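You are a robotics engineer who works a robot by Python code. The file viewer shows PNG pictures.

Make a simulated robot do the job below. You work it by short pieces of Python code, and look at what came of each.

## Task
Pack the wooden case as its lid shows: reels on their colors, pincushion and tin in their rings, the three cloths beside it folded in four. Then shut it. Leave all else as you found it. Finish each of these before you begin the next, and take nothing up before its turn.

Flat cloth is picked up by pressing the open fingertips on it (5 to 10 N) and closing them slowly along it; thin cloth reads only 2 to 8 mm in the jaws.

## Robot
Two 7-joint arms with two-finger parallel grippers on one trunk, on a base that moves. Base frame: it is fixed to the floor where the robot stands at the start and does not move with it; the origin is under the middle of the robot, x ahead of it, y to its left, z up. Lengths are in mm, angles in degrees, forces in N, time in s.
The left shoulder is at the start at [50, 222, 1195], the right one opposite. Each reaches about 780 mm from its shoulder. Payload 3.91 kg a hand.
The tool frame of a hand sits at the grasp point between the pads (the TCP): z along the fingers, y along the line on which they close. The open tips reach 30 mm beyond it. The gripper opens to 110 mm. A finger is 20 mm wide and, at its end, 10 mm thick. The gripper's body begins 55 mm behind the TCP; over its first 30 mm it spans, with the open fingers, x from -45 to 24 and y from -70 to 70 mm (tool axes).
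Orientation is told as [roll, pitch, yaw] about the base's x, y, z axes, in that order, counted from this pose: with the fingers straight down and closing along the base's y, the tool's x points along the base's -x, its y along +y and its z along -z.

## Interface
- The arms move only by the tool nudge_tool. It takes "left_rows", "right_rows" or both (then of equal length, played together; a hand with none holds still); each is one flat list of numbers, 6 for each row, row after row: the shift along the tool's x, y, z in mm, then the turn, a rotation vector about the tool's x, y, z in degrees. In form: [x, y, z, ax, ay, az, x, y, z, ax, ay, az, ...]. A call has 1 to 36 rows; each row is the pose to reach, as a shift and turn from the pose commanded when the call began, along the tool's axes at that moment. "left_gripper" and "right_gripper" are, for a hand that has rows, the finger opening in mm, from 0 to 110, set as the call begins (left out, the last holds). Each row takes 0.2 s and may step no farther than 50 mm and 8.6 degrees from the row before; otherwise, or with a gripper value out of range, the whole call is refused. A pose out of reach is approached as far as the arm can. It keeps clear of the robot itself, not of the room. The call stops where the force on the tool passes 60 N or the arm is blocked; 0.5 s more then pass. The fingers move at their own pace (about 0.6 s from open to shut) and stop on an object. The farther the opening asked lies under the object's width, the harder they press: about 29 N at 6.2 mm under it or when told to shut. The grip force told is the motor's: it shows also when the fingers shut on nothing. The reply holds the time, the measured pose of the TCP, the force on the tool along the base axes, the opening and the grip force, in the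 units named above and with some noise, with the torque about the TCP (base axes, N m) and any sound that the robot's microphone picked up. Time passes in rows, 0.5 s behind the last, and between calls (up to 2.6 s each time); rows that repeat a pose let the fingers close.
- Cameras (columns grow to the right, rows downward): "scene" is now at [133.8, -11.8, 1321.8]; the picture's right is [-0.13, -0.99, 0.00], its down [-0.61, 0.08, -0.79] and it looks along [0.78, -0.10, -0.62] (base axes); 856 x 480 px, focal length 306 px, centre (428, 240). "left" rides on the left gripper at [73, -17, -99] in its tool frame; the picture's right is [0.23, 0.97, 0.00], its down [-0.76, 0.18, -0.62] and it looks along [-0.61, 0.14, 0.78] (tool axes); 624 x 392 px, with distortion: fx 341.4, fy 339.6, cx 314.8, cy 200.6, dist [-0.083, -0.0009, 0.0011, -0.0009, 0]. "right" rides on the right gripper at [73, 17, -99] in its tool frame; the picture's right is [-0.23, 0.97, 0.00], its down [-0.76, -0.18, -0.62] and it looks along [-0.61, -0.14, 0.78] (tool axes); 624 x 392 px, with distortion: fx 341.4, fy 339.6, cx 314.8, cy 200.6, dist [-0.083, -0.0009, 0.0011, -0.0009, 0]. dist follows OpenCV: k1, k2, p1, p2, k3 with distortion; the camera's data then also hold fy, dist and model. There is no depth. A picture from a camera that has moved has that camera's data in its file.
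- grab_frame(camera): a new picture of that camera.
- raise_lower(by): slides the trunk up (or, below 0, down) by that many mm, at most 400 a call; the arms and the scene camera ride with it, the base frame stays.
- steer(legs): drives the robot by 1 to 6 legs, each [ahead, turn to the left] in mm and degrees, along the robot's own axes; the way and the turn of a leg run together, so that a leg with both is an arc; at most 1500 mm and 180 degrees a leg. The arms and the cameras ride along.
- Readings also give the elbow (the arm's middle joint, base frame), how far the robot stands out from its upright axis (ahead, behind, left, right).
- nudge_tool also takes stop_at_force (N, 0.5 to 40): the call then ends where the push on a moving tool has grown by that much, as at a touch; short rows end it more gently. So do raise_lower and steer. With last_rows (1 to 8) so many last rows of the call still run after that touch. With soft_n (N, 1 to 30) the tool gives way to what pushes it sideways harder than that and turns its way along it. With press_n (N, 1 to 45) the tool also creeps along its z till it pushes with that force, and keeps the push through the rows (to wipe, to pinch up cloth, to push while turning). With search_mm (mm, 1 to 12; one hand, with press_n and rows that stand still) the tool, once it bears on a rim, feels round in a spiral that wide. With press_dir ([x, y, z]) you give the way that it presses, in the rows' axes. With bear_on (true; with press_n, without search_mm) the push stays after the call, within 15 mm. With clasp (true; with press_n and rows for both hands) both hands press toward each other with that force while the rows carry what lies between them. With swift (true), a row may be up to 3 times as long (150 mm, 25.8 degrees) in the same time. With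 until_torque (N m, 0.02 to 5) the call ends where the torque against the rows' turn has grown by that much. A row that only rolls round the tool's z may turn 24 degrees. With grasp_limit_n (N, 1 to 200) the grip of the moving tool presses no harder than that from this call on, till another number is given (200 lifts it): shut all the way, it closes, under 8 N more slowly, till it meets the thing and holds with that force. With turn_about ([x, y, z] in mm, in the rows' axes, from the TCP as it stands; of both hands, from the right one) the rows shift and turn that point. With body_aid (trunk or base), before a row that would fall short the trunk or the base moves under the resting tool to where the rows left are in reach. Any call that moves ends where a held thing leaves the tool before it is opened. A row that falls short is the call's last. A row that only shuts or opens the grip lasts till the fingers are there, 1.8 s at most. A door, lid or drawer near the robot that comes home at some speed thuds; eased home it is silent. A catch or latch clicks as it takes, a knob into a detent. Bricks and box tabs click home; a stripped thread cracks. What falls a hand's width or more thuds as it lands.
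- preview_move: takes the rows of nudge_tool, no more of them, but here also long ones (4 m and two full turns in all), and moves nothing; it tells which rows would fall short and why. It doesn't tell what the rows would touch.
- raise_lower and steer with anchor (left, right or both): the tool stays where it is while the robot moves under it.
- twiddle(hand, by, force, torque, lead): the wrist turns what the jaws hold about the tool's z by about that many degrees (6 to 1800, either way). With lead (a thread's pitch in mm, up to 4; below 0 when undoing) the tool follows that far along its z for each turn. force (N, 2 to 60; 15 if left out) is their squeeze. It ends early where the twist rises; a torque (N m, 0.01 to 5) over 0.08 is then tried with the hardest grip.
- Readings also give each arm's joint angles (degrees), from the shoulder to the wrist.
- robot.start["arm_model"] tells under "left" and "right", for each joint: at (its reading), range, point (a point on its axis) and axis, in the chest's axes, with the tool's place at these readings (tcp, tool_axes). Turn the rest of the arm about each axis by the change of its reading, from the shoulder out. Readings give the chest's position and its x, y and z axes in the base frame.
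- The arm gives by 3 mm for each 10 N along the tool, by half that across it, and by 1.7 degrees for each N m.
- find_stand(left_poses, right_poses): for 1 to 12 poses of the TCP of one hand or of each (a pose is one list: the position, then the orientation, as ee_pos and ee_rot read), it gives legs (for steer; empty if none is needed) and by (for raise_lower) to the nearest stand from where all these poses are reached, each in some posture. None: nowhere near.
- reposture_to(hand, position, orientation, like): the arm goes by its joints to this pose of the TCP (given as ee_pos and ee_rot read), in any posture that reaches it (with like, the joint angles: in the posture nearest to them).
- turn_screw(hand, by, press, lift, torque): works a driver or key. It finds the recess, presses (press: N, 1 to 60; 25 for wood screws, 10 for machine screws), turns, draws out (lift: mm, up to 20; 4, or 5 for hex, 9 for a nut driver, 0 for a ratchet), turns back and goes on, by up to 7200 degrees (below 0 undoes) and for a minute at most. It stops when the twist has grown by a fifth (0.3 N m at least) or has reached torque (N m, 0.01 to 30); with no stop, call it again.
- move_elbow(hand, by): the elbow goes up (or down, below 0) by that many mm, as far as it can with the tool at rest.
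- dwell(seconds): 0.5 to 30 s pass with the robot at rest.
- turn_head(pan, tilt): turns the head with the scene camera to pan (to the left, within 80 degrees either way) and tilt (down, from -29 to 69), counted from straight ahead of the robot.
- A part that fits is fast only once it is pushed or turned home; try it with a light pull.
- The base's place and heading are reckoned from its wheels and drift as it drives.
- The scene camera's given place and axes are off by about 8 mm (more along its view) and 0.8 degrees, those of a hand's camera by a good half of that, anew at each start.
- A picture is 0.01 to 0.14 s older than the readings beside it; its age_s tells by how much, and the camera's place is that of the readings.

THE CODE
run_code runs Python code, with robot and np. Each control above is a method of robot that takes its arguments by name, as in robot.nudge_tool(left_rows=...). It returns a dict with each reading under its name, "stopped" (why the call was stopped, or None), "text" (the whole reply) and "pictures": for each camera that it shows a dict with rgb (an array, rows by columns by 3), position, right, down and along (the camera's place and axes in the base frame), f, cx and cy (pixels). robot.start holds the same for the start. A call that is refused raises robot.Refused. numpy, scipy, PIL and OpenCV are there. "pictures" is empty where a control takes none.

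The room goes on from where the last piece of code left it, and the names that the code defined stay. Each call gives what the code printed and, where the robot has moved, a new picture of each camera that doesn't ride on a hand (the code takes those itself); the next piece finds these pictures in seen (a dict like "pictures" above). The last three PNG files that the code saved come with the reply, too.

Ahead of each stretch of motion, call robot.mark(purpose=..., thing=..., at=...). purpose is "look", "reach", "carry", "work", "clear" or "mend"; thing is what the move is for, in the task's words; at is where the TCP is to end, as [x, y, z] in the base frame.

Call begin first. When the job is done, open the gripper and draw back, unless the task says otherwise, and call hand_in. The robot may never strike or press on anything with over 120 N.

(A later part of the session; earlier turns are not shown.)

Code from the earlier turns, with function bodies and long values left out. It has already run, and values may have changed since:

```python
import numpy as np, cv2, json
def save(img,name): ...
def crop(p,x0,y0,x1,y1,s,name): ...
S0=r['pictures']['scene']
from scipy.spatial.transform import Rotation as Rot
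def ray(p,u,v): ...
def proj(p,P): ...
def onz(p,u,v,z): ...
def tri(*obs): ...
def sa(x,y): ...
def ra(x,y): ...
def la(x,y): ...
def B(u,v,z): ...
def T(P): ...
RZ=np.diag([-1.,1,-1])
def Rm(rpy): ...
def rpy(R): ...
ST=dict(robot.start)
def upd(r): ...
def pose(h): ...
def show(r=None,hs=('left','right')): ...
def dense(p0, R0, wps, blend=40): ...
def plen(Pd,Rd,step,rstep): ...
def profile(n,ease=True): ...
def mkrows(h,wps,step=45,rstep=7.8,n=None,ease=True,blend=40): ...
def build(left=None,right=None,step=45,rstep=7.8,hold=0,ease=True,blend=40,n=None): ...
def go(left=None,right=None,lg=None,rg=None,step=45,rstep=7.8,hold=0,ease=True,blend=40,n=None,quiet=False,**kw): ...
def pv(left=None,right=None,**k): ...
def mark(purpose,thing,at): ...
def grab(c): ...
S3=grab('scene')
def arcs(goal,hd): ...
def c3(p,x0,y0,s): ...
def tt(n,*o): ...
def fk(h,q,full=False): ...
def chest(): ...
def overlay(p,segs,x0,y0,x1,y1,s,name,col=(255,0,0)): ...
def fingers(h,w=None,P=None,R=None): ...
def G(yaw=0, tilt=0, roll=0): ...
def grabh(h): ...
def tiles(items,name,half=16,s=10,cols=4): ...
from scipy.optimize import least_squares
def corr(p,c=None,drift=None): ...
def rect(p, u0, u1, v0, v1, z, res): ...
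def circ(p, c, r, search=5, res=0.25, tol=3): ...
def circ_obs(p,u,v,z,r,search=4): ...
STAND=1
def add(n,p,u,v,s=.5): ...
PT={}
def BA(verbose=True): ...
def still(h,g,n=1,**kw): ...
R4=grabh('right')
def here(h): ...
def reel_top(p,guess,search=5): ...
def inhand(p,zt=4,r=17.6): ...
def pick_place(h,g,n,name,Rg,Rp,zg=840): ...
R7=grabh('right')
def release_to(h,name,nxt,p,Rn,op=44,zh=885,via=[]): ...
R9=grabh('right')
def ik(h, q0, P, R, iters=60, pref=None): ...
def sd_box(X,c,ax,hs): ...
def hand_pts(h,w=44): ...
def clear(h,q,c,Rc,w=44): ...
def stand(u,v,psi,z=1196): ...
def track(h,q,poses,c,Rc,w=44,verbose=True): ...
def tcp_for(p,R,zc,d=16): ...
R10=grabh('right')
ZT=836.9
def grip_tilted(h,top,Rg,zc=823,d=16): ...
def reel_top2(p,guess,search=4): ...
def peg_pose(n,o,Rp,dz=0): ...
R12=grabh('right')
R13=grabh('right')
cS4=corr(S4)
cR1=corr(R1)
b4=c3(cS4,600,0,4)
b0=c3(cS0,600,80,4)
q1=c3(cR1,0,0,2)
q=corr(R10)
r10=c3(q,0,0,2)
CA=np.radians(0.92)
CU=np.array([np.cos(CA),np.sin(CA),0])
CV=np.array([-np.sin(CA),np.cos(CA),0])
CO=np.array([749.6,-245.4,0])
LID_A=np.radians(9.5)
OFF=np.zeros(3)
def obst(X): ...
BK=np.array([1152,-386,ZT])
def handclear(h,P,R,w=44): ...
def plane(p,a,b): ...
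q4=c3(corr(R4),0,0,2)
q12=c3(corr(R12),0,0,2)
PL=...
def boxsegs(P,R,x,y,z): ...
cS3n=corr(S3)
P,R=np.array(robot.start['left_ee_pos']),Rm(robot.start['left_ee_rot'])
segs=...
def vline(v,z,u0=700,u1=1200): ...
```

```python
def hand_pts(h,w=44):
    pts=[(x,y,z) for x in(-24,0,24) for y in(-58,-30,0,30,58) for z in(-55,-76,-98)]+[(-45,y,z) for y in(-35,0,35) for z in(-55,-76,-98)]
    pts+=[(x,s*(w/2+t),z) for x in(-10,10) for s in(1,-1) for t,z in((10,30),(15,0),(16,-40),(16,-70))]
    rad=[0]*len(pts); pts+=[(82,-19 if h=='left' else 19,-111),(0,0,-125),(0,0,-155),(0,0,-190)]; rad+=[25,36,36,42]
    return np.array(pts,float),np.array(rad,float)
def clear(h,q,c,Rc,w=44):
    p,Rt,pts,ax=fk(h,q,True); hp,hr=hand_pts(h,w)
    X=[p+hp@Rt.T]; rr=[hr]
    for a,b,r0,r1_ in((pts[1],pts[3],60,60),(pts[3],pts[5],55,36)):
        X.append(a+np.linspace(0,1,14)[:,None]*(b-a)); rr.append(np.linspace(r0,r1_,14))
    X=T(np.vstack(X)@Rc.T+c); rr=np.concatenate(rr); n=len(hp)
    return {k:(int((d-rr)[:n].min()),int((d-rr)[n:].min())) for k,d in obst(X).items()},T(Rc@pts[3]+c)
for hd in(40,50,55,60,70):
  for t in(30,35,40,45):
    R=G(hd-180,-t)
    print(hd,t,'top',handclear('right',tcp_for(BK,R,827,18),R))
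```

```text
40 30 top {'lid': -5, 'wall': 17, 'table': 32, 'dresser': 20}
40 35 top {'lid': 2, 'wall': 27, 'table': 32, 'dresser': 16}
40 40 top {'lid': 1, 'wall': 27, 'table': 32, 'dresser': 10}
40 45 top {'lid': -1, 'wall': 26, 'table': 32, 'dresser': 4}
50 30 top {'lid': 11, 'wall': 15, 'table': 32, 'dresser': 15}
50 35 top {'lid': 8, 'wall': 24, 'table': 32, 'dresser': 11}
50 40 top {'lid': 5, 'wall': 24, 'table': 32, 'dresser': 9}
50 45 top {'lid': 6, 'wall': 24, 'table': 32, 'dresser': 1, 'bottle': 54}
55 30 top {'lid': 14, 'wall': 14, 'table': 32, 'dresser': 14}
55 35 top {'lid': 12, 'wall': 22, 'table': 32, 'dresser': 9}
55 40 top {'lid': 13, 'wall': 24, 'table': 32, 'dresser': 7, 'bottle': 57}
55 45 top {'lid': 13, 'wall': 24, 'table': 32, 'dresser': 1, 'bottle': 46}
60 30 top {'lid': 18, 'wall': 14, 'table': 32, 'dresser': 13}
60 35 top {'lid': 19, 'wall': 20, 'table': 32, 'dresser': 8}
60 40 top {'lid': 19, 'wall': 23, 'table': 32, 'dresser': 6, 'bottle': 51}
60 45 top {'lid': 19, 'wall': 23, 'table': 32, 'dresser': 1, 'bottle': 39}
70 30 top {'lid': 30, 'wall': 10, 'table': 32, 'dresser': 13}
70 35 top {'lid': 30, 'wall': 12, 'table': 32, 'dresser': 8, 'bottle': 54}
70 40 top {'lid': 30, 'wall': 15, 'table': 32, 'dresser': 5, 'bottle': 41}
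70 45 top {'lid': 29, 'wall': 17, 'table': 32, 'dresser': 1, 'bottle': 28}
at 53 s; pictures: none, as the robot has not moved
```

```python
def swivel_scan(h,q,P,R,c,Rc,w=44):
    out=[]
    for d in range(-60,61,20):
        q0=np.array(q,float); 
        for k in range(abs(d)//5):
            q0[2]+=5*np.sign(d); q0[4]+=0; q0,e=ik(h,q0,Rc.T@(P-c),Rc.T@R,10)
        q0,e=ik(h,q0,Rc.T@(P-c),Rc.T@R,20)
        cl,el=clear(h,q0,c,Rc,w); print('   ',d,'%.3f'%e,q0.round(),el.round(),{k:v for k,v in cl.items() if v[1]<70})
Rb=G(62-180,-33); Pb=tcp_for(BK,Rb,827,18)
for st in[(440,-105,15,1120),(450,-105,25,1120),(450,-105,25,1196)]:
    c,Rc=stand(*st); print(st,'shoulder',T(c+Rc@[50,-222,0]))
    q=track('right',ST['right_joint angles'],[('start',c+Rc@[330,-330,-160],G(-90,0)),('a',B(900,-470,980),G(-110,-20)),('b',B(1100,-470,950),Rb),('c',Pb+B(0,-35,60),Rb),('d',Pb+B(0,-8,25),Rb),('g',Pb,Rb)],c,Rc)
    swivel_scan('right',q,Pb,Rb,c,Rc)
    Rq=G(100-180,-33)
    track('right',q,[('b',B(1100,-470,960),Rb),('a',B(900,-470,960),Rb),('peg',tcp_for(T(PT['pblk']),Rq,835,18),Rq)],c,Rc)
```

```text
(440, -105, 15, 1120) shoulder [ 545.8 -306.5 1120. ]
start err 0.000 [ 83.  82. -76. 126. -87.  96. -31.] elb [ 680. -573. 1117.] {}
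a err 0.000 [ 83.  99. -76. 101. -72.  84. -52.] elb [ 599. -600. 1128.] {}
b err 0.000 [ 83.  60. -76.  38. -67.  80. -72.] elb [ 768. -505. 1104.] {'lid': (32, 95), 'wall': (66, 126), 'dresser': (59, 183), 'bottle': (-5, 0)}
c err 0.033 [ 82.  40. -76.   8. -66.  79. -84.] elb [ 823. -414. 1090.] {'lid': (18, 24), 'wall': (24, 86), 'dresser': (45, 165), 'bottle': (35, 41)}
d err 0.016 [ 78.  37. -75.   8. -65.  75. -84.] elb [ 825. -401. 1073.] {'lid': (17, 3), 'wall': (20, 82), 'table': (57, 226), 'dresser': (29, 130), 'bottle': (60, 66)}
g err 0.023 [ 75.  36. -75.   8. -64.  72. -84.] elb [ 824. -397. 1060.] {'lid': (17, -4), 'wall': (22, 83), 'table': (32, 205), 'dresser': (11, 106), 'bottle': (69, 75)}
    -60 0.023 [  77.   36. -106.    8.  -35.   71.  -86.] [ 824. -397. 1060.] {'lid': (17, -4)}
    -40 0.023 [ 77.  36. -95.   8. -45.  71. -85.] [ 824. -397. 1060.] {'lid': (17, -4)}
    -20 0.023 [ 76.  36. -85.   8. -55.  72. -85.] [ 824. -397. 1060.] {'lid': (17, -4)}
    0 0.023 [ 75.  36. -75.   8. -64.  72. -84.] [ 824. -397. 1060.] {'lid': (17, -4)}
    20 0.023 [ 74.  36. -64.   8. -74.  73. -84.] [ 824. -397. 1060.] {'lid': (17, -4)}
    40 0.023 [ 74.  35. -54.   8. -84.  73. -84.] [ 824. -397. 1060.] {'lid': (17, -4)}
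    60 0.023 [ 73.  35. -44.   8. -94.  74. -84.] [ 824. -397. 1060.] {'lid': (17, -4)}
b err 0.000 [ 84.  60. -76.  38. -68.  82. -71.] elb [ 769. -505. 1107.] {'lid': (32, 95), 'wall': (66, 126), 'dresser': (69, 187), 'bottle': (0, 5)}
a err 0.000 [ 75. 105. -79. 102. -60.  66. -56.] elb [ 566. -604. 1139.] {'dresser': (69, 223)}
peg err 0.000 [ 69. 110. -99. 124. -63.  55. -88.] elb [ 545. -604. 1146.] {'case': (1, 165), 'table': (40, 939), 'dresser': (25, 113)}
(450, -105, 25, 1120) shoulder [ 589.1 -285.1 1120. ]
start err 0.000 [ 82.  82. -75. 126. -87.  96. -21.] elb [ 767. -525. 1117.] {'lid': (62, 106)}
a err 0.000 [ 85. 118. -80. 107. -70.  83. -56.] elb [ 595. -583. 1134.] {}
b err 0.001 [ 85.  83. -86.  55. -59.  75. -69.] elb [ 765. -526. 1116.] {'lid': (32, 99), 'wall': (66, 126), 'dresser': (59, 196), 'bottle': (-5, 0)}
c err 0.000 [ 79.  69. -87.  40. -55.  71. -74.] elb [ 816. -478. 1098.] {'lid': (25, 47), 'wall': (18, 78), 'dresser': (43, 165), 'bottle': (32, 38)}
d err 0.000 [ 75.  68. -88.  44. -53.  65. -73.] elb [ 817. -475. 1086.] {'lid': (20, 27), 'wall': (17, 78), 'table': (57, 252), 'dresser': (28, 130), 'bottle': (58, 64)}
g err 0.000 [ 71.  66. -88.  42. -51.  62. -74.] elb [ 820. -469. 1076.] {'lid': (22, 19), 'wall': (17, 77), 'table': (32, 244), 'dresser': (9, 105), 'bottle': (67, 72)}
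    -60 0.000 [  88.   64. -122.   43.  -28.   57.  -81.] [ 830. -460. 1105.] {'lid': (22, 17)}
    -40 0.000 [  83.   65. -111.   42.  -36.   58.  -78.] [ 827. -464. 1096.] {'lid': (22, 18)}
    -20 0.000 [  77.   66. -100.   42.  -44.   60.  -76.] [ 823. -467. 1086.] {'lid': (22, 19)}
    0 0.000 [ 71.  66. -88.  42. -51.  62. -74.] [ 820. -469. 1076.] {'lid': (22, 19)}
    20 0.000 [ 65.  66. -76.  42. -58.  64. -73.] [ 818. -469. 1066.] {'lid': (22, 19)}
    40 0.000 [ 60.  65. -64.  42. -66.  66. -71.] [ 816. -468. 1055.] {'lid': (22, 19)}
    60 0.000 [ 54.  63. -52.  42. -73.  69. -70.] [ 814. -466. 1044.] {'lid': (22, 18)}
b err 0.000 [ 86.  83. -85.  55. -61.  77. -68.] elb [ 765. -526. 1117.] {'lid': (32, 99), 'wall': (66, 126), 'dresser': (69, 197), 'bottle': (0, 5)}
a err 0.000 [ 85. 124. -88. 107. -60.  68. -60.] elb [ 564. -582. 1135.] {'dresser': (69, 221)}
peg err 0.000 [  85.  131. -113.  128.  -68.   63.  -92.] elb [ 524. -576. 1129.] {'case': (1, 165), 'table': (40, 281), 'dresser': (25, 113)}
(450, -105, 25, 1196) shoulder [ 589.1 -285.1 1196. ]
start err 0.000 [ 82.  82. -75. 126. -87.  96. -21.] elb [ 767. -525. 1193.] {}
a err 0.000 [ 80. 117. -92. 107. -71.  68. -61.] elb [ 600. -583. 1217.] {}
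b err 0.001 [ 80.  80. -99.  51. -46.  65. -79.] elb [ 775. -518. 1181.] {'lid': (32, 98), 'wall': (66, 126), 'dresser': (59, 213), 'bottle': (-5, 0)}
c err 0.001 [ 72.  62. -98.  29. -38.  65. -85.] elb [ 831. -453. 1146.] {'lid': (25, 38), 'wall': (18, 78), 'dresser': (43, 165), 'bottle': (32, 38)}
d err 0.000 [ 68.  59. -97.  30. -36.  60. -85.] elb [ 835. -442. 1131.] {'lid': (20, 16), 'wall': (18, 78), 'table': (57, 283), 'dresser': (28, 130), 'bottle': (58, 64)}
g err 0.002 [ 64.  55. -96.  24. -34.  60. -88.] elb [ 839. -425. 1113.] {'lid': (21, 3), 'wall': (18, 78), 'table': (32, 243), 'dresser': (9, 105), 'bottle': (67, 73)}
    -60 0.001 [  73.   53. -128.   24.   -6.   58.  -94.] [ 848. -416. 1127.] {'lid': (22, 0)}
    -40 0.001 [  70.   54. -117.   24.  -15.   58.  -92.] [ 845. -420. 1123.] {'lid': (22, 1)}
    -20 0.000 [  67.   55. -107.   24.  -25.   59.  -90.] [ 842. -423. 1118.] {'lid': (22, 2)}
    0 0.002 [ 64.  55. -96.  24. -34.  60. -88.] [ 839. -425. 1113.] {'lid': (21, 3)}
    20 0.000 [ 61.  55. -85.  24. -43.  61. -87.] [ 837. -425. 1107.] {'lid': (22, 4)}
    40 0.000 [ 58.  55. -74.  24. -52.  62. -85.] [ 835. -426. 1102.] {'lid': (22, 4)}
    60 0.000 [ 55.  54. -63.  24. -62.  64. -84.] [ 833. -425. 1096.] {'lid': (22, 4)}
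b err 0.000 [ 82.  81. -98.  52. -48.  66. -77.] elb [ 773. -520. 1183.] {'lid': (32, 99), 'wall': (66, 126), 'dresser': (69, 223), 'bottle': (0, 5)}
a err 0.000 [  80.  121. -100.  105.  -57.   54.  -69.] elb [ 580. -583. 1216.] {'dresser': (69, 223)}
peg err 0.000 [  80.  119. -127.  119.  -66.   45. -100.] elb [ 584. -583. 1207.] {'case': (1, 165), 'table': (40, 357), 'dresser': (25, 113)}
at 53 s; pictures: none, as the robot has not moved
```

```python
def pv_poses(h,poses):
    p0,R0=pose(h); rows=[]
    for P,R in poses: rows+=list(R0.T@(P-p0))+list(Rot.from_matrix(R0.T@R).as_rotvec(degrees=True))
    return robot.preview_move(**{h+'_rows':[float(x) for x in rows]})['text']
c,Rc=chest()
for z in(-330,-430,-530):
    Rr=Rc@Rm([0,0,0])
    ps=[(c+Rc@[330,-250,z],Rr)]+[(c+Rc@[x,-60,z],Rr) for x in range(330,-40,-20)]
    print(z,pv_poses('right',ps))
```

```text
-330 right hand would fall short: row 9, 10, 11, 12, 13, 14, 15, 16, 17, 18, 19, 20 (row 9: the arm would meet the robot's body; short by 14.0 mm and 0.0 degrees; no clear posture reaches the last pose from here; it does with the base 200.0 mm ahead and 0.0 to the left; with body_aid the robot looks for a place from which the rows are in reach)
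-430 right hand would fall short: row 9, 10, 11, 12, 13, 14, 15, 16, 17, 18, 19, 20 (row 9: the arm would meet the robot's body; short by 14.0 mm and 0.0 degrees; no clear posture reaches the last pose from here; it does with the base 200.0 mm ahead and 0.0 to the left; with body_aid the robot looks for a place from which the rows are in reach)
-530 right hand would fall short: row 9, 10, 11, 12, 13, 14, 15, 16, 17, 18, 19, 20 (row 9: the arm would meet the robot's body; short by 14.0 mm and 0.0 degrees; no clear posture reaches the last pose from here; it does with the base 200.0 mm ahead and 0.0 to the left; with body_aid the robot looks for a place from which the rows are in reach)
at 53 s; pictures: scene
```

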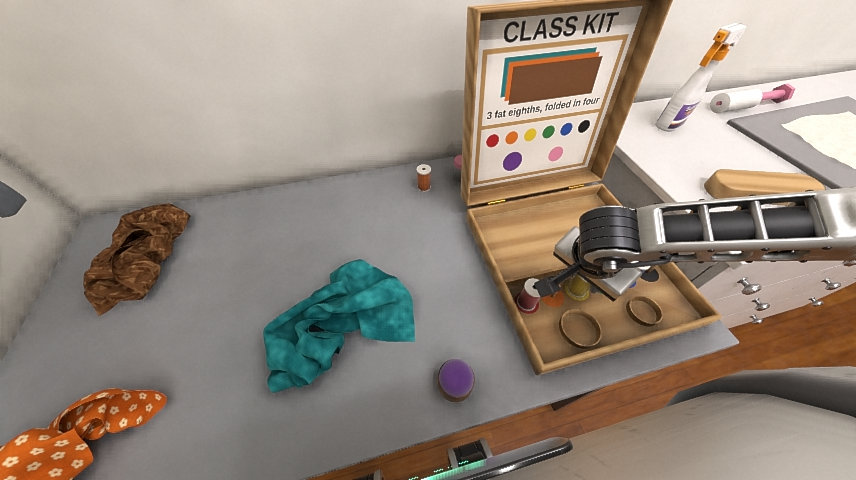

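```python
import re
def probe(h,ang,z,tilt=35):
    d=np.array([np.cos(np.radians(ang)),np.sin(np.radians(ang)),0])
    # fingers lean toward the axis; camera on the far (outer, lower) side
    R=Rc@Rot.from_euler('z',ang-180 if h=='right' else ang+180,degrees=True).as_matrix()@Rot.from_euler('y',-tilt,degrees=True).as_matrix()@RZ
    rs=list(range(300,40,-10))
    mid=Rc@Rm([0,0,-110 if h=='right' else 100])
    ps=[(c+Rc@[330,-250 if h=='right' else 250,-330],mid)]+[(c+Rc@(d*r_+[0,0,z]),R) for r_ in rs]
    t=pv_poses(h,ps); m=re.search(r'\(row (\d+): ([^;]*); short by ([\d.]+)',t)
    if m: print(h,ang,z,'r=',rs[max(int(m[1])-2,0)]+float(m[3]),m[1],m[2])
    else: print(t)
for z in(-250,-330,-420):
    for ang in(0,-27,-52,-90):
        probe('right',ang,z,25)
```

```text
right 0 -250 r= 125.0 20 the arm would meet the robot's body
right -27 -250 r= 171.0 16 joint 4 at its end (1 is at the shoulder)
right -52 -250 r= 304.0 2 joint 4 at its end (1 is at the shoulder)
right -90 -250 r= 569.0 2 joint 4 at its end (1 is at the shoulder)
right 0 -330 r= 125.0 20 the arm would meet the robot's body
right -27 -330 r= 150.0 18 the arm would meet the robot's body
right -52 -330 r= 241.0 9 joint 4 at its end (1 is at the shoulder)
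right -90 -330 r= 551.0 2 joint 4 at its end (1 is at the shoulder)
right 0 -420 r= 121.0 21 the arm would meet the robot's body
right -27 -420 r= 146.0 18 the arm would meet the robot's body
right -52 -420 r= 205.0 12 the arm would meet the robot's body
right -90 -420 r= 526.0 2 joint 4 at its end (1 is at the shoulder)
at 53 s; pictures: scene
```

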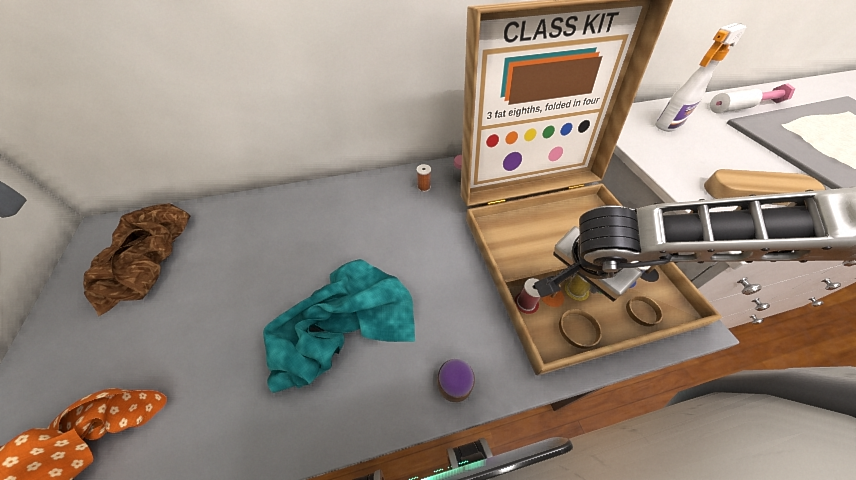

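```python
def probe2(h,start,d,R,n=26,st=10,via=None):
    ps=[(c+Rc@[330,-280,-450],Rc@Rm([0,0,-70]))]+(via or [])+[(c+Rc@(np.array(start)+np.array(d)*st*i),Rc@R) for i in range(n)]
    k=len(ps)-n
    t=pv_poses(h,ps); m=re.search(r'\(row (\d+): ([^;]*); short by ([\d.]+)',t)
    if m: print(start,'->',np.array(start)+np.array(d)*(st*(int(m[1])-1-k)-float(m[3])),m[1],m[2])
    else: print(t)
def Gc(yaw,tilt): return Rot.from_euler('z',yaw,degrees=True).as_matrix()@Rot.from_euler('y',-tilt,degrees=True).as_matrix()@RZ
for z in(-420,-520):
  for x in(90,50,0,-80):
    probe2('right',[x,-300,z],[0,1,0],Gc(-90,-30),via=[(c+Rc@[150,-380,-520],Rc@Gc(-90,-20))])
for y in(-60,-100,-130,-160,-190):
    probe2('right',[280,y,-450],[-1,0,0],Gc(-180,25))
```

```text
[90, -300, -420] -> [  90. -184. -420.] 15 the arm would meet the robot's body
[50, -300, -420] -> [  50. -259. -420.] 8 joint 1, 7 at its end (1 is at the shoulder)
[0, -300, -420] -> [   0. -199. -420.] 14 the arm would meet the robot's body
[-80, -300, -420] -> [ -80. -249. -420.] 9 joint 1, 2 at its end (1 is at the shoulder)
[90, -300, -520] -> [  90. -215. -520.] 12 the arm would meet the robot's body
[50, -300, -520] -> [  50. -215. -520.] 12 the arm would meet the robot's body
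[0, -300, -520] -> [   0. -215. -520.] 12 the arm would meet the robot's body
[-80, -300, -520] -> [ -80. -215. -520.] 12 the arm would meet the robot's body
[280, -60, -450] -> [ 180.  -60. -450.] 13 the arm would meet the robot's body
[280, -100, -450] -> [ 180. -100. -450.] 13 the arm would meet the robot's body
[280, -130, -450] -> [ 180. -130. -450.] 13 the arm would meet the robot's body
[280, -160, -450] -> [ 180. -160. -450.] 13 the arm would meet the robot's body
[280, -190, -450] -> [ 180. -190. -450.] 13 the arm would meet the robot's body
at 53 s; pictures: scene
```

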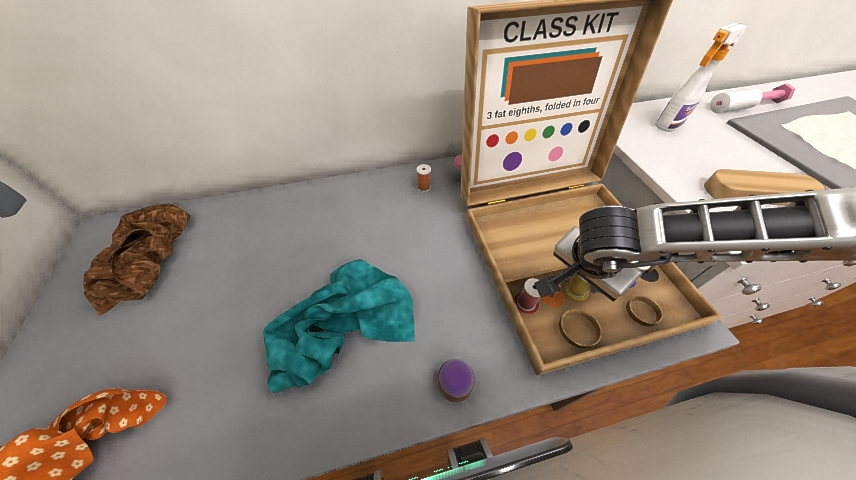

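```python
P,R=pose('right')
wps=[(P+[0,0,62],R),(B(715,-190,1030),G(-135,-15))]
pv(right=wps)
mark('clear','yellow reel',wps[-1][0]); still('right',44)
r=go(right=wps,blend=25)
R14=grabh('right');R14['stand']=STAND;crop(R14,0,0,624,392,2,'a.png')
```

```text
every row is in reach
right uvz [ 715.4 -189.8 1029.9] rot [-0.2, 14.8, -149.8] F [1.7, -0.8, -1.5] w 44.2 g 0.0 elb [ 432.9 -371.6 1209. ] q [81.2, 103.7, -78.3, 137.4, -83.3, 76.1, -11.1]
  > right joints allow a turn about the tool's z of: [180.0, -160.0]
t 56.5 chest [ 428.7  144.7 1197.4]
at 56 s; pictures: scene, a.png
```

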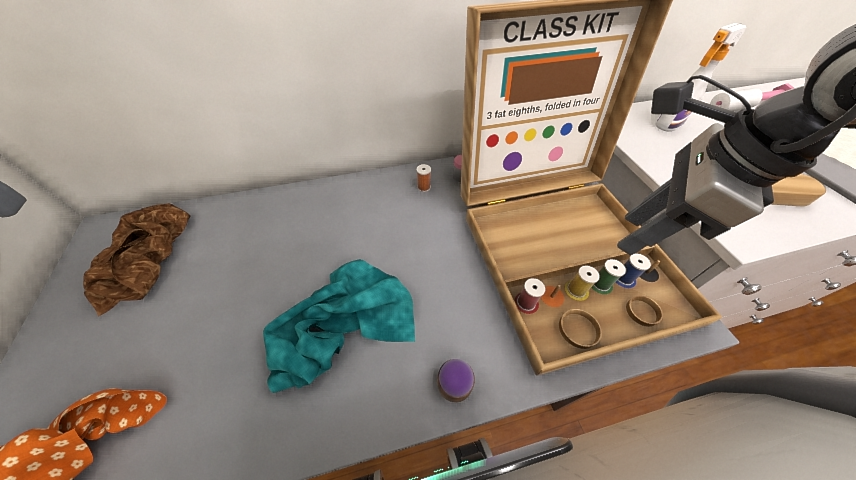

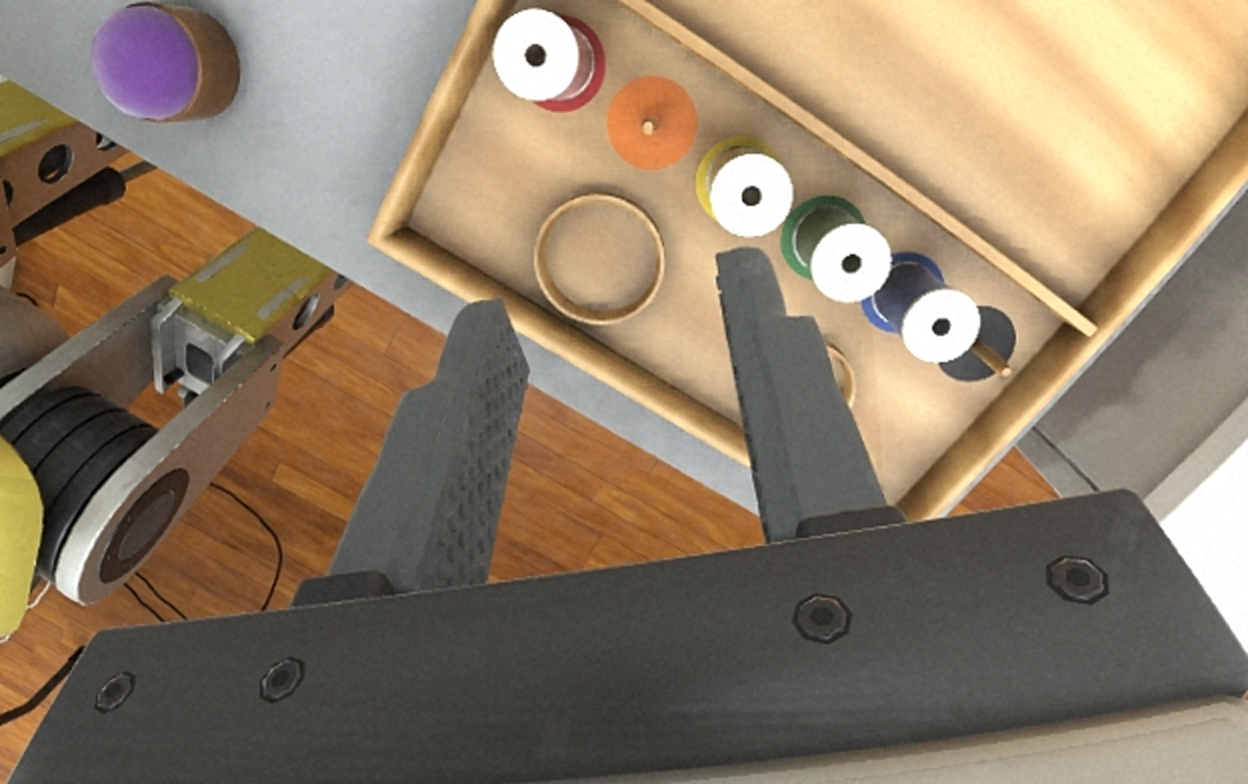

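```python
q=corr(R14); r14=c3(q,0,0,2); c,Rc=chest(); c0=c*[1,1,0]
def RF(P): return Rc.T@(P-c0)
P,e=tri(r14(277,340),c3(cS4,340,420,6)(850,105)); print('knee outer',RF(P),e)
P2,e=tri(r14(170,277),c3(cS4,340,420,6)(660,162)); print('knee inner',RF(P2),e)
def ony(o,y):
    a,d=ray(*o); a=RF(a); d=Rc.T@d; return a+d*(y-a[1])/d[1]
y=RF(P)[1]
for n,a in dict(hip=(145,527),hiptop=(88,603),hipfront=(112,503),thighfront=(200,415),shin=(310,310),shin2=(340,280)).items(): print(n,ony(r14(*a),y))
print('pelvis',[ony(r14(*a),yy) for a in[(42,520),(0,440),(0,640)] for yy in(-80,-110)])
print('table edge',[T(onz(*r14(*a),779)) for a in[(10,82),(250,228),(450,335),(750,508)]])
crop(R14,0,20,220,392,4,'a.png')
```

```text
knee outer [ 113.2 -148.5  757.6] [44.0, 44.0]
knee inner [116.1 -87.6 770.7] [34.2, 34.2]
hip [-100.3 -148.5  775.7]
hiptop [-138.  -148.5  824.4]
hipfront [ -35.6 -148.5  826.7]
thighfront [  -7.  -148.5  749.2]
shin [  38.1 -148.5  623.2]
shin2 [  56.2 -148.5  582.8]
pelvis [array([-133.3,  -80. ,  788.3]), array([ -75.2, -110. ,  832.3]), array([-20.8, -80. , 841.2]), array([  23.2, -110. ,  878.5]), array([-251.9,  -80. ,  814.3]), array([-179. , -110. ,  854.9])]
table edge [array([582.6, 157. , 779. ]), array([582.7,  -5.6, 779. ]), array([ 590. , -131.6,  779. ]), array([ 594.1, -340.2,  779. ])]
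at 56 s; pictures: a.png
```

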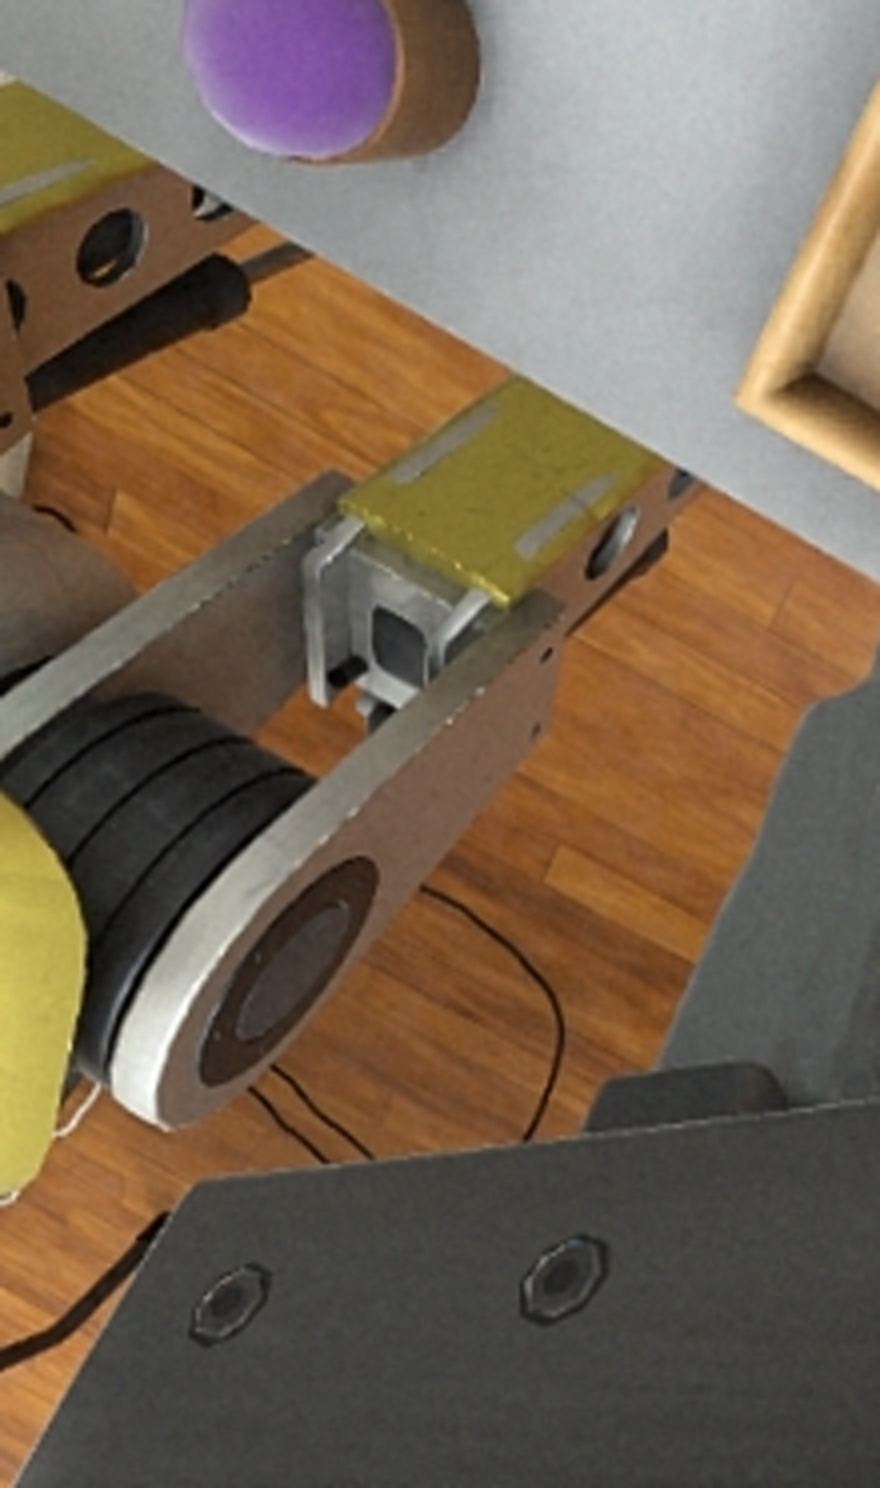

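```python
segs=[[c0+Rc@[x,y,0] for x in np.linspace(-300,300,20)] for y in(-320,-280,-240,-200)]+[[c0+Rc@[x,y,0] for y in np.linspace(-320,0,20)] for x in(-200,-100,0,100,200)]
overlay(corr(R14),segs,0,60,420,340,3,'a.png',(0,255,0))
```

```text
at 56 s; pictures: a.png
```

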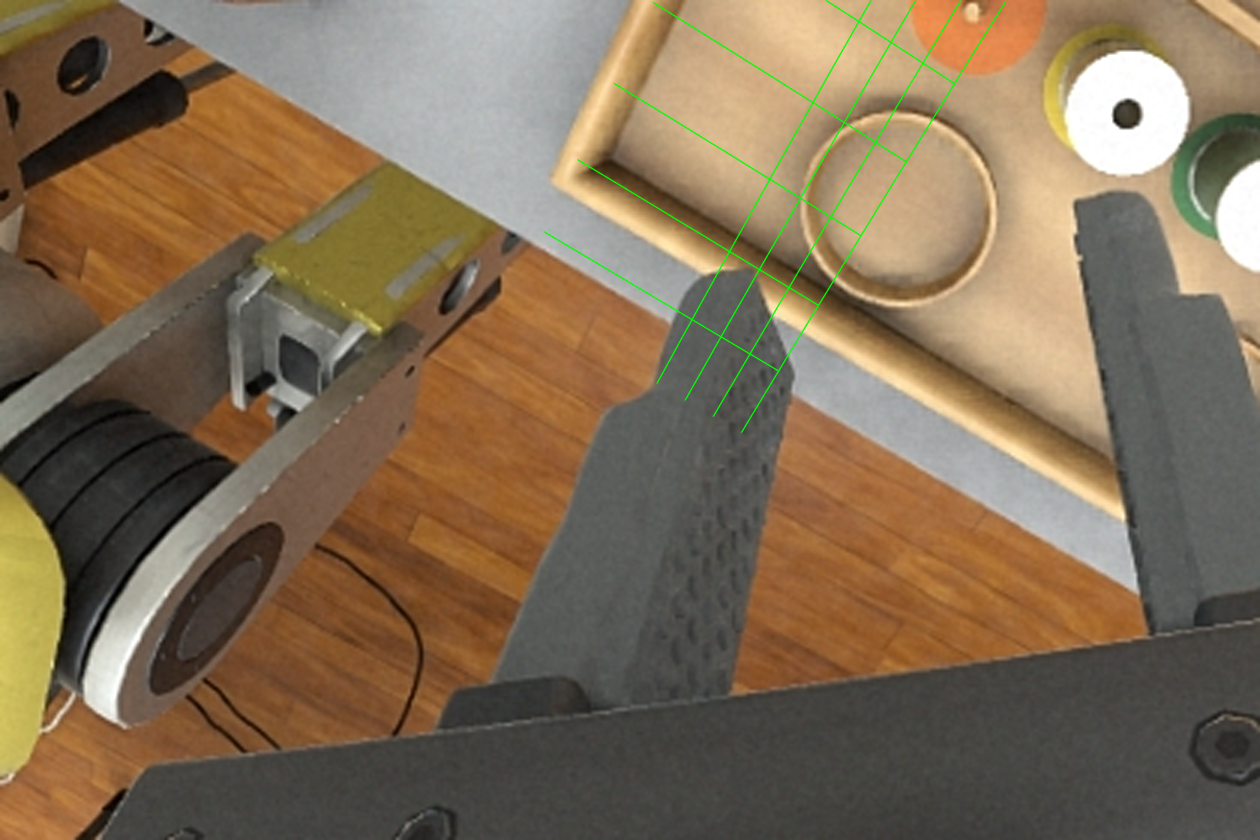

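```python
for st in[(445,-165,25,1196),(445,-165,25,1130)]:
    c,Rc=stand(*st); print(st,'shoulder',T(c+Rc@[50,-222,0]))
    q=track('right',ST['right_joint angles'],[('a',B(960,-480,1000),Rb),('b',B(1100,-440,950),Rb),('c',Pb+B(0,-15,70),Rb),('g',Pb,Rb)],c,Rc)
    Rq=G(110-180,-33)
    track('right',q,[('b',B(1100,-440,960),Rb),('a',B(960,-480,960),Rb),('peg',tcp_for(T(PT['pblk']),Rq,835,18),Rq)],c,Rc)
def sim(legs,s0):
    u,v,h=s0; out=[]
    for L,t in legs:
        for k in range(30):
            a=np.radians(h+t/60); u+=L/30*np.cos(a); v+=L/30*np.sin(a); h+=t/30; out.append((u,v,h))
    return np.array(out)
def now_stand():
    x,y,h=ST['robot x, y, heading']; t=T([x,y,0]); return t[0],t[1],h+15
def plan_drive(goal,x0):
    def f(x):
        e=sim(x.reshape(-1,2),now_stand())[-1]-goal
        return np.r_[e*[10,10,50],x[::2]*.1,x[1::2]*.35]
    s=least_squares(f,np.array(x0,float).ravel()); return s.x.reshape(-1,2).round(1)
def drive_check(legs):
    tr=sim(legs,now_stand()); 
    def w(pts): 
        pts=np.array(pts,float); a=np.radians(tr[:,2])[:,None]
        return tr[:,:1]+pts[:,0]*np.cos(a)-pts[:,1]*np.sin(a),tr[:,1:2]+pts[:,0]*np.sin(a)+pts[:,1]*np.cos(a)
    u,v=w([(30,170),(30,-170),(-150,170),(-150,-170),(100,0),(80,110),(80,-110)]); print('hips max u',u.max())
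    u,v=w([(180,-160),(100,-220),(0,-240),(-100,-220)]); print('leg dist',np.hypot(np.maximum(np.abs(u-642)-22,0),np.maximum(np.abs(v+410)-22,0)).min())
    c,Rc=chest()
    for k in('left_ee_pos','left_elbow','right_ee_pos','right_elbow'):
        p=Rc.T@(np.array(ST[k])-c); u,v=w([p[:2]]); print(k,'u',u.min().round(),u.max().round(),'v',v.min().round(),v.max().round(),'z',ST[k][2])
    print('axis u min',tr[:,0].min(),'end',tr[-1])
legs=plan_drive(np.array([445,-165,25]),[[-200,50],[-150,-60],[200,-40],[250,75]]); print(legs); drive_check(legs)
```

```text
(445, -165, 25, 1196) shoulder [ 584.1 -345.1 1196. ]
a err 0.000 [ 84. 109. -93. 102. -64.  59. -53.] elb [ 634. -639. 1203.] {'lid': (54, 160)}
b err 0.000 [ 82.  79. -97.  67. -56.  56. -62.] elb [ 775. -574. 1182.] {'lid': (2, 76), 'wall': (66, 126), 'dresser': (67, 213), 'bottle': (23, 29)}
c err 0.000 [ 76.  64. -97.  48. -49.  56. -69.] elb [ 824. -519. 1158.] {'lid': (17, 45), 'wall': (18, 78), 'dresser': (65, 175), 'bottle': (52, 50)}
g err 0.000 [ 66.  56. -94.  37. -43.  52. -77.] elb [ 835. -487. 1120.] {'lid': (22, 25), 'wall': (17, 78), 'table': (32, 304), 'dresser': (9, 105), 'bottle': (67, 69)}
b err 0.000 [ 83.  79. -97.  68. -57.  57. -61.] elb [ 774. -575. 1184.] {'lid': (2, 76), 'wall': (66, 126), 'bottle': (26, 32)}
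a err 0.000 [ 82. 107. -99. 101. -62.  52. -58.] elb [ 643. -638. 1203.] {'lid': (52, 156), 'dresser': (69, 223)}
peg err 0.000 [  74.  106. -122.  124.  -71.   40.  -92.] elb [ 645. -637. 1204.] {'case': (1, 164), 'table': (40, 357), 'dresser': (22, 113)}
(445, -165, 25, 1130) shoulder [ 584.1 -345.1 1130. ]
a err 0.000 [ 87. 110. -83. 102. -64.  71. -47.] elb [ 632. -640. 1137.] {'lid': (54, 160)}
b err 0.000 [ 84.  81. -87.  70. -64.  66. -54.] elb [ 767. -581. 1124.] {'lid': (2, 76), 'wall': (66, 126), 'dresser': (67, 204), 'bottle': (23, 27)}
c err 0.000 [ 80.  68. -88.  54. -61.  63. -60.] elb [ 814. -534. 1109.] {'lid': (17, 47), 'wall': (18, 78), 'dresser': (65, 175), 'bottle': (51, 47)}
g err 0.001 [ 71.  63. -88.  50. -56.  56. -65.] elb [ 823. -517. 1082.] {'lid': (21, 33), 'wall': (18, 78), 'table': (32, 265), 'dresser': (9, 105), 'bottle': (67, 62)}
b err 0.000 [ 85.  81. -86.  70. -64.  68. -54.] elb [ 767. -581. 1125.] {'lid': (2, 76), 'wall': (66, 126), 'bottle': (26, 30)}
a err 0.000 [ 84. 110. -88. 102. -64.  63. -51.] elb [ 632. -640. 1140.] {'lid': (52, 156), 'dresser': (69, 223)}
peg err 0.000 [  78.  117. -112.  132.  -71.   55.  -87.] elb [ 594. -643. 1147.] {'case': (1, 164), 'table': (40, 291), 'dresser': (22, 113)}
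[[  26.5  -61.9]
 [ 230.4  -10.6]
 [ 106.9   55.4]
 [-173.9   41.7]]
hips max u 722.7919081447537
leg dist 0.0
left_ee_pos u 641.0 1077.0 v -331.0 463.0 z 1149.8
left_elbow u 372.0 1061.0 v -72.0 636.0 z 1254.0
right_ee_pos u 290.0 846.0 v -577.0 -201.0 z 1029.9
right_elbow u -3.0 663.0 v -659.0 -116.0 z 1209.0
axis u min 429.63631750721527 end [ 444.9 -165.    25. ]
at 56 s; pictures: none, as the robot has not moved
```

```python
def plan_drive(goal,x0,signs):
    pts=np.array([(30,170),(30,-170),(-150,170),(-150,-170),(100,0),(80,110),(80,-110)],float)
    def f(x):
        tr=sim(x.reshape(-1,2),now_stand()); e=tr[-1]-goal; a=np.radians(tr[:,2])[:,None]
        u=(tr[:,:1]+pts[:,0]*np.cos(a)-pts[:,1]*np.sin(a)).max(1)
        return np.r_[e*[10,10,50],x[::2]*.1,x[1::2]*.35,np.maximum(u-565,0)]
    lo=[];hi=[]
    for s in signs: lo+=[-600 if s<0 else 0,-120]; hi+=[0 if s<0 else 600,120]
    s=least_squares(f,np.array(x0,float).ravel(),bounds=(lo,hi)); return s.x.reshape(-1,2).round(1)
for x0,sg in[([[-200,50],[-150,-60],[200,-40],[250,75]],[-1,-1,1,1]),([[-200,-60],[200,-10],[250,95]],[-1,1,1]),([[-200,60],[-200,-10],[250,-25]],[-1,-1,1])]:
    legs=plan_drive(np.array([445,-165,25]),x0,sg); print(legs.tolist()); drive_check(legs)
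```

```text
[[-131.1, -18.7], [-0.0, -59.3], [325.9, 10.1], [56.8, 92.4]]
hips max u 565.965060905679
leg dist 43.81696603870502
left_ee_pos u 642.0 903.0 v -362.0 472.0 z 1149.8
left_elbow u 372.0 914.0 v -96.0 640.0 z 1254.0
right_ee_pos u 32.0 844.0 v -601.0 -186.0 z 1029.9
right_elbow u -204.0 662.0 v -685.0 53.0 z 1209.0
axis u min 299.82263790146624 end [ 444.8 -165.1   24.9]
[[-84.6, -83.3], [327.7, -6.4], [73.1, 114.3]]
hips max u 566.1983189798877
leg dist 44.78214147204313
left_ee_pos u 641.0 902.0 v -498.0 458.0 z 1149.8
left_elbow u 372.0 914.0 v -277.0 634.0 z 1254.0
right_ee_pos u 59.0 845.0 v -601.0 -129.0 z 1029.9
right_elbow u -142.0 663.0 v -684.0 131.0 z 1209.0
axis u min 370.59736071588685 end [ 445. -165.   25.]
[[-59.1, 91.0], [-353.6, -3.4], [104.9, -63.0]]
hips max u 565.6938269128422
leg dist 32.081314093532136
left_ee_pos u 53.0 776.0 v 133.0 628.0 z 1149.8
left_elbow u -109.0 548.0 v -80.0 661.0 z 1254.0
right_ee_pos u 722.0 858.0 v -350.0 397.0 z 1029.9
right_elbow u 458.0 910.0 v -633.0 118.0 z 1209.0
axis u min 389.95766845607113 end [ 445. -165.   25.]
at 56 s; pictures: none, as the robot has not moved
```

```python
def plan_drive(goal,x0,signs,lim=535):
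    pts=np.array([(20,170),(20,-170),(-150,170),(-150,-170)],float)
    def f(x):
        tr=sim(x.reshape(-1,2),now_stand()); e=tr[-1]-goal; a=np.radians(tr[:,2])[:,None]
        u=(tr[:,:1]+pts[:,0]*np.cos(a)-pts[:,1]*np.sin(a)).max(1)
        return np.r_[e*[10,10,50],x[::2]*.1,x[1::2]*.35,np.maximum(u-lim,0)*2]
    lo=[];hi=[]
    for s in signs: lo+=[-600 if s<0 else 0,-130]; hi+=[0 if s<0 else 600,130]
    s=least_squares(f,np.array(x0,float).ravel(),bounds=(lo,hi)); return s.x.reshape(-1,2).round(1)
legs=plan_drive(np.array([445,-165,25]),[[-140,-80],[340,-5],[150,110]],[-1,1,1]); print(legs.tolist()); drive_check(legs)
assert legs[0][0]<-100
mark('reach','black reel',Pb)
r=upd(robot.steer(legs=legs.tolist())); show(r); print(now_stand())
r=upd(robot.turn_head(pan=-32,tilt=45))
STAND_PREV=STAND
S5=grab('scene');S5['cam']='scene'; R15=grabh('right');crop(R15,0,0,624,392,2,'a.png')
```

```text
[[-126.4, -81.9], [332.6, -9.1], [115.2, 115.6]]
hips max u 563.7916806370195
leg dist 45.41055217659601
left_ee_pos u 641.0 881.0 v -486.0 458.0 z 1149.8
left_elbow u 371.0 886.0 v -269.0 634.0 z 1254.0
right_ee_pos u 24.0 844.0 v -599.0 -112.0 z 1029.9
right_elbow u -170.0 663.0 v -686.0 143.0 z 1209.0
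axis u min 340.6714831315648 end [ 444.8 -164.9   25. ]
STOPPED: stopped in leg 3: the robot was blocked (the scanner: something stands in the base's way); the commanded pose is now the measured one
left uvz [ 786.9  178.3 1150. ] rot [-0.1, 0.0, -13.3] F [-0.4, -0.2, -1.3] w 110.1 g 0.0 elb [ 563.4  339.4 1253. ] q [120.3, 71.0, -97.4, 110.6, -73.0, 106.3, -138.6]
right uvz [ 719.4 -491.  1030. ] rot [-0.1, 14.8, -148.7] F [1.6, 0.9, 0.0] w 44.2 g 0.1 elb [ 440.3 -677.1 1209. ] q [81.0, 103.7, -78.1, 137.5, -83.3, 76.0, -11.1]
  > stops so far: 1
  > stopped in leg 3: the robot was blocked (the scanner: something stands in the base's way); the commanded pose is now the measured one
t 70.4 chest [ 426.2 -161.7 1197.4]
(np.float64(425.3090293121354), np.float64(-165.04571968266603), 1.5999999999999996)
at 72 s; pictures: scene, a.png
```

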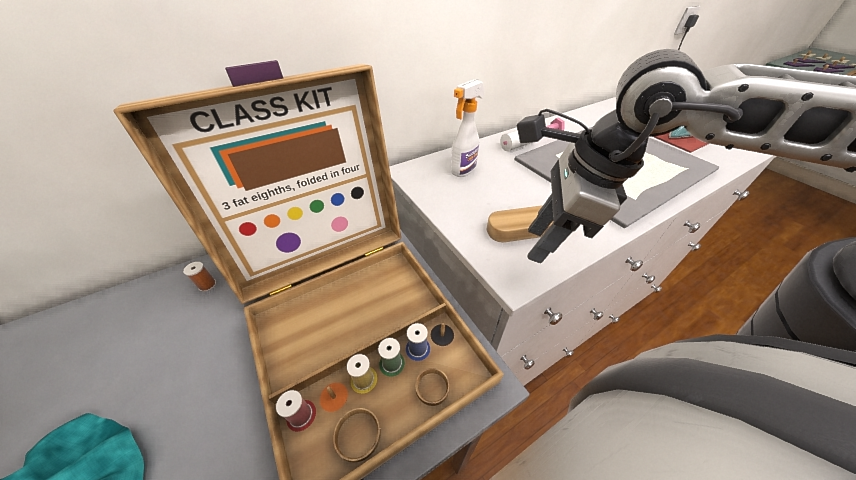

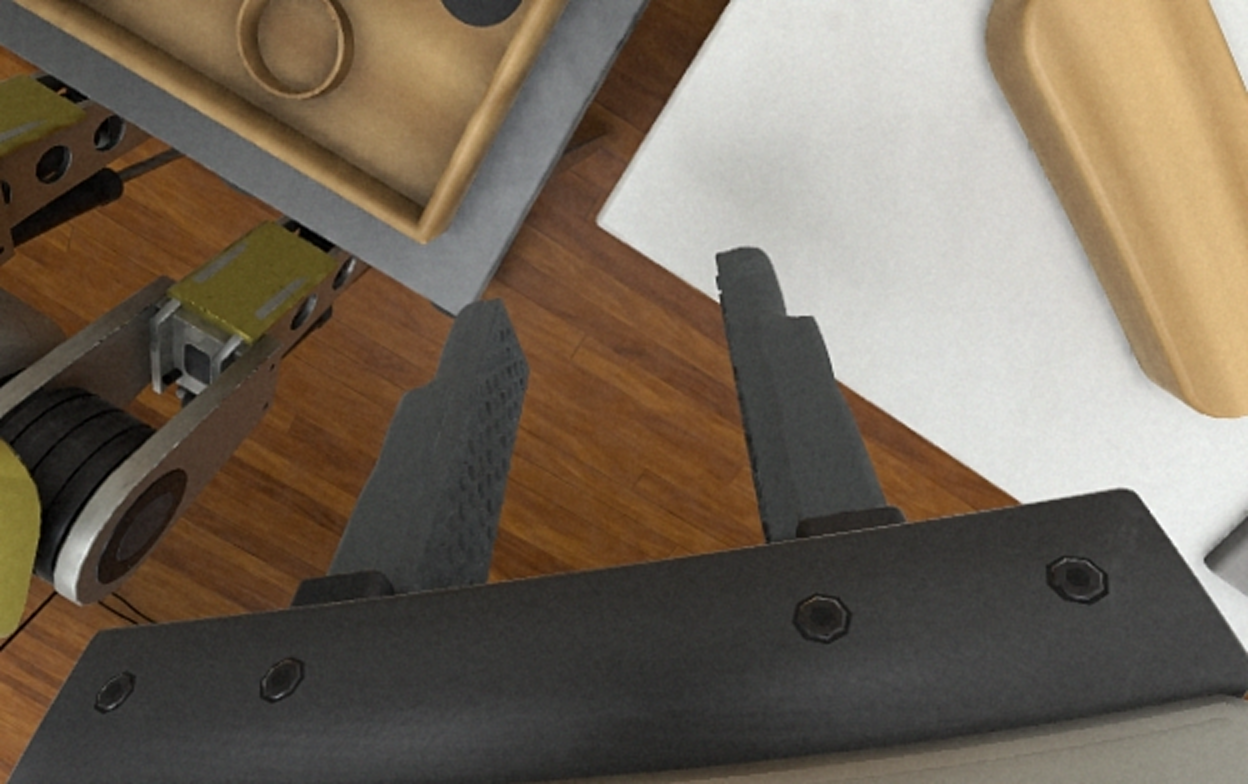

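```python
print(r['text'][-300:])
q=corr(R14)
for n in('red','yel','grn','blu'):
    cc,rr,ql=circ(q,[*T(PT['p'+n])[:2],845.2],17.3,3); print(n,cc-T(PT['p'+n]),round(rr,1),ql)
RINGZ=799
big=circ(q,T(onz(q,299.5,129.5,RINGZ)),32,4); print('big ring',big)
for pp,uv in((R7,(135,95)),(R12,(176,143)),(R13,(166,204))):
    print('small',circ(corr(pp),T(onz(corr(pp),*uv,RINGZ)),27,4))
print('big',circ(corr(R9),T(onz(corr(R9),157,199,RINGZ)),32,4))
q=corr(R15); print('small now',circ(q,T(onz(q,146,21,RINGZ)),27,4)); print('blk disc',T(onz(q,241.5,-8,787)))
q=corr(S5)
for n,uv in dict(red=(289,404),yel=(357,366),grn=(389,349),blu=(417,333)).items():
    cc,rr,ql=circ(q,T(onz(q,*uv,845.2)),17.3,4); print(n,cc-T(PT['p'+n]),round(rr,1),ql)
print('org',T(onz(q,194,269,ZT))-T(PT['torg']))
print('table corner',T(onz(corr(R15),228,158,779)),'dresser corner',T(onz(corr(R15),298.5,110.5,858)))
```

```text
, 1209.0]
trunk travel left (down, up): [-439.0, 43.0]
robot x, y, heading: [368.1, -269.5, -13.4]
stands out: [420.0, 290.0, 560.0, 580.0]
chest position: [369.8, -266.5, 1197.4]
chest axes: [[0.9727, -0.232, 0.0], [0.232, 0.9727, 0.0], [0.0, 0.0, 1.0]]
head pan, tilt: [-31.9, 45.0]
stops so far: 1
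red [-0.   1.4 18.7] 17.2 1.0
yel [ 0.2  1.4 18.4] 17.2 1.0
grn [ 0.   0.7 18.6] 17.3 1.0
blu [ 0.   1.3 18.6] 17.3 1.0
big ring (array([ 678.3, -179. ,  799. ]), np.float64(32.53709318889499), 0.6111111111111112)
small (array([ 680.8, -310.5,  799. ]), np.float64(26.351198903454698), 0.7444444444444445)
small (array([ 679.9, -311.4,  799. ]), np.float64(26.30410168701698), 0.8111111111111111)
small (array([ 680.3, -311.4,  799. ]), np.float64(26.266239153217867), 0.8222222222222222)
big (array([ 678. , -180.2,  799. ]), np.float64(32.353346617490864), 0.7111111111111111)
small now (array([ 691.6, -301.1,  799. ]), np.float64(26.43225646678537), 0.5666666666666667)
blk disc [ 760.3 -366.6  787. ]
red [ 8.9 10.1 18.7] 17.5 1.0
yel [10.5 10.3 18.4] 17.4 1.0
grn [10.7  9.3 18.6] 17.5 1.0
blu [11.3  9.8 18.6] 17.5 1.0
org [ 2.6 11.4  0. ]
table corner [ 605.4 -433.5  779. ] dresser corner [ 710.9 -471.6  858. ]
at 72 s; pictures: none, as the robot has not moved
```

```python
mark('mend','stand for the black reel',Pb)
r=upd(robot.steer(legs=[[-45.,27.],[78.,0.]])); show(r); print(now_stand())
STAND=2
S6=grab('scene');S6['cam']='scene';S6['stand']=2; R16=grabh('right');R16['stand']=2;crop(R16,0,0,624,392,2,'a.png')
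```

```text
STOPPED: stopped in leg 2: the robot was blocked (the scanner: something stands in the base's way); the commanded pose is now the measured one
left uvz [ 604.2  318.1 1150.1] rot [-0.1, 0.0, 13.2] F [-0.6, 0.0, -1.3] w 110.1 g 0.1 elb [ 332.3  363.4 1253. ] q [120.2, 71.0, -97.3, 110.6, -73.0, 106.3, -138.5]
right uvz [ 841.9 -311.2 1029.9] rot [-0.1, 14.8, -122.2] F [0.5, 1.4, 0.6] w 44.2 g 0.0 elb [ 675.  -602.8 1210. ] q [81.0, 103.8, -78.1, 137.5, -83.3, 76.0, -11.2]
  > stops so far: 2
  > stopped in leg 2: the robot was blocked (the scanner: something stands in the base's way); the commanded pose is now the measured one
t 76.8 chest [ 432.7 -146.8 1197.4]
(np.float64(432.9660897420459), np.float64(-147.25781858184195), 28.2)
at 77 s; pictures: scene, a.png
```

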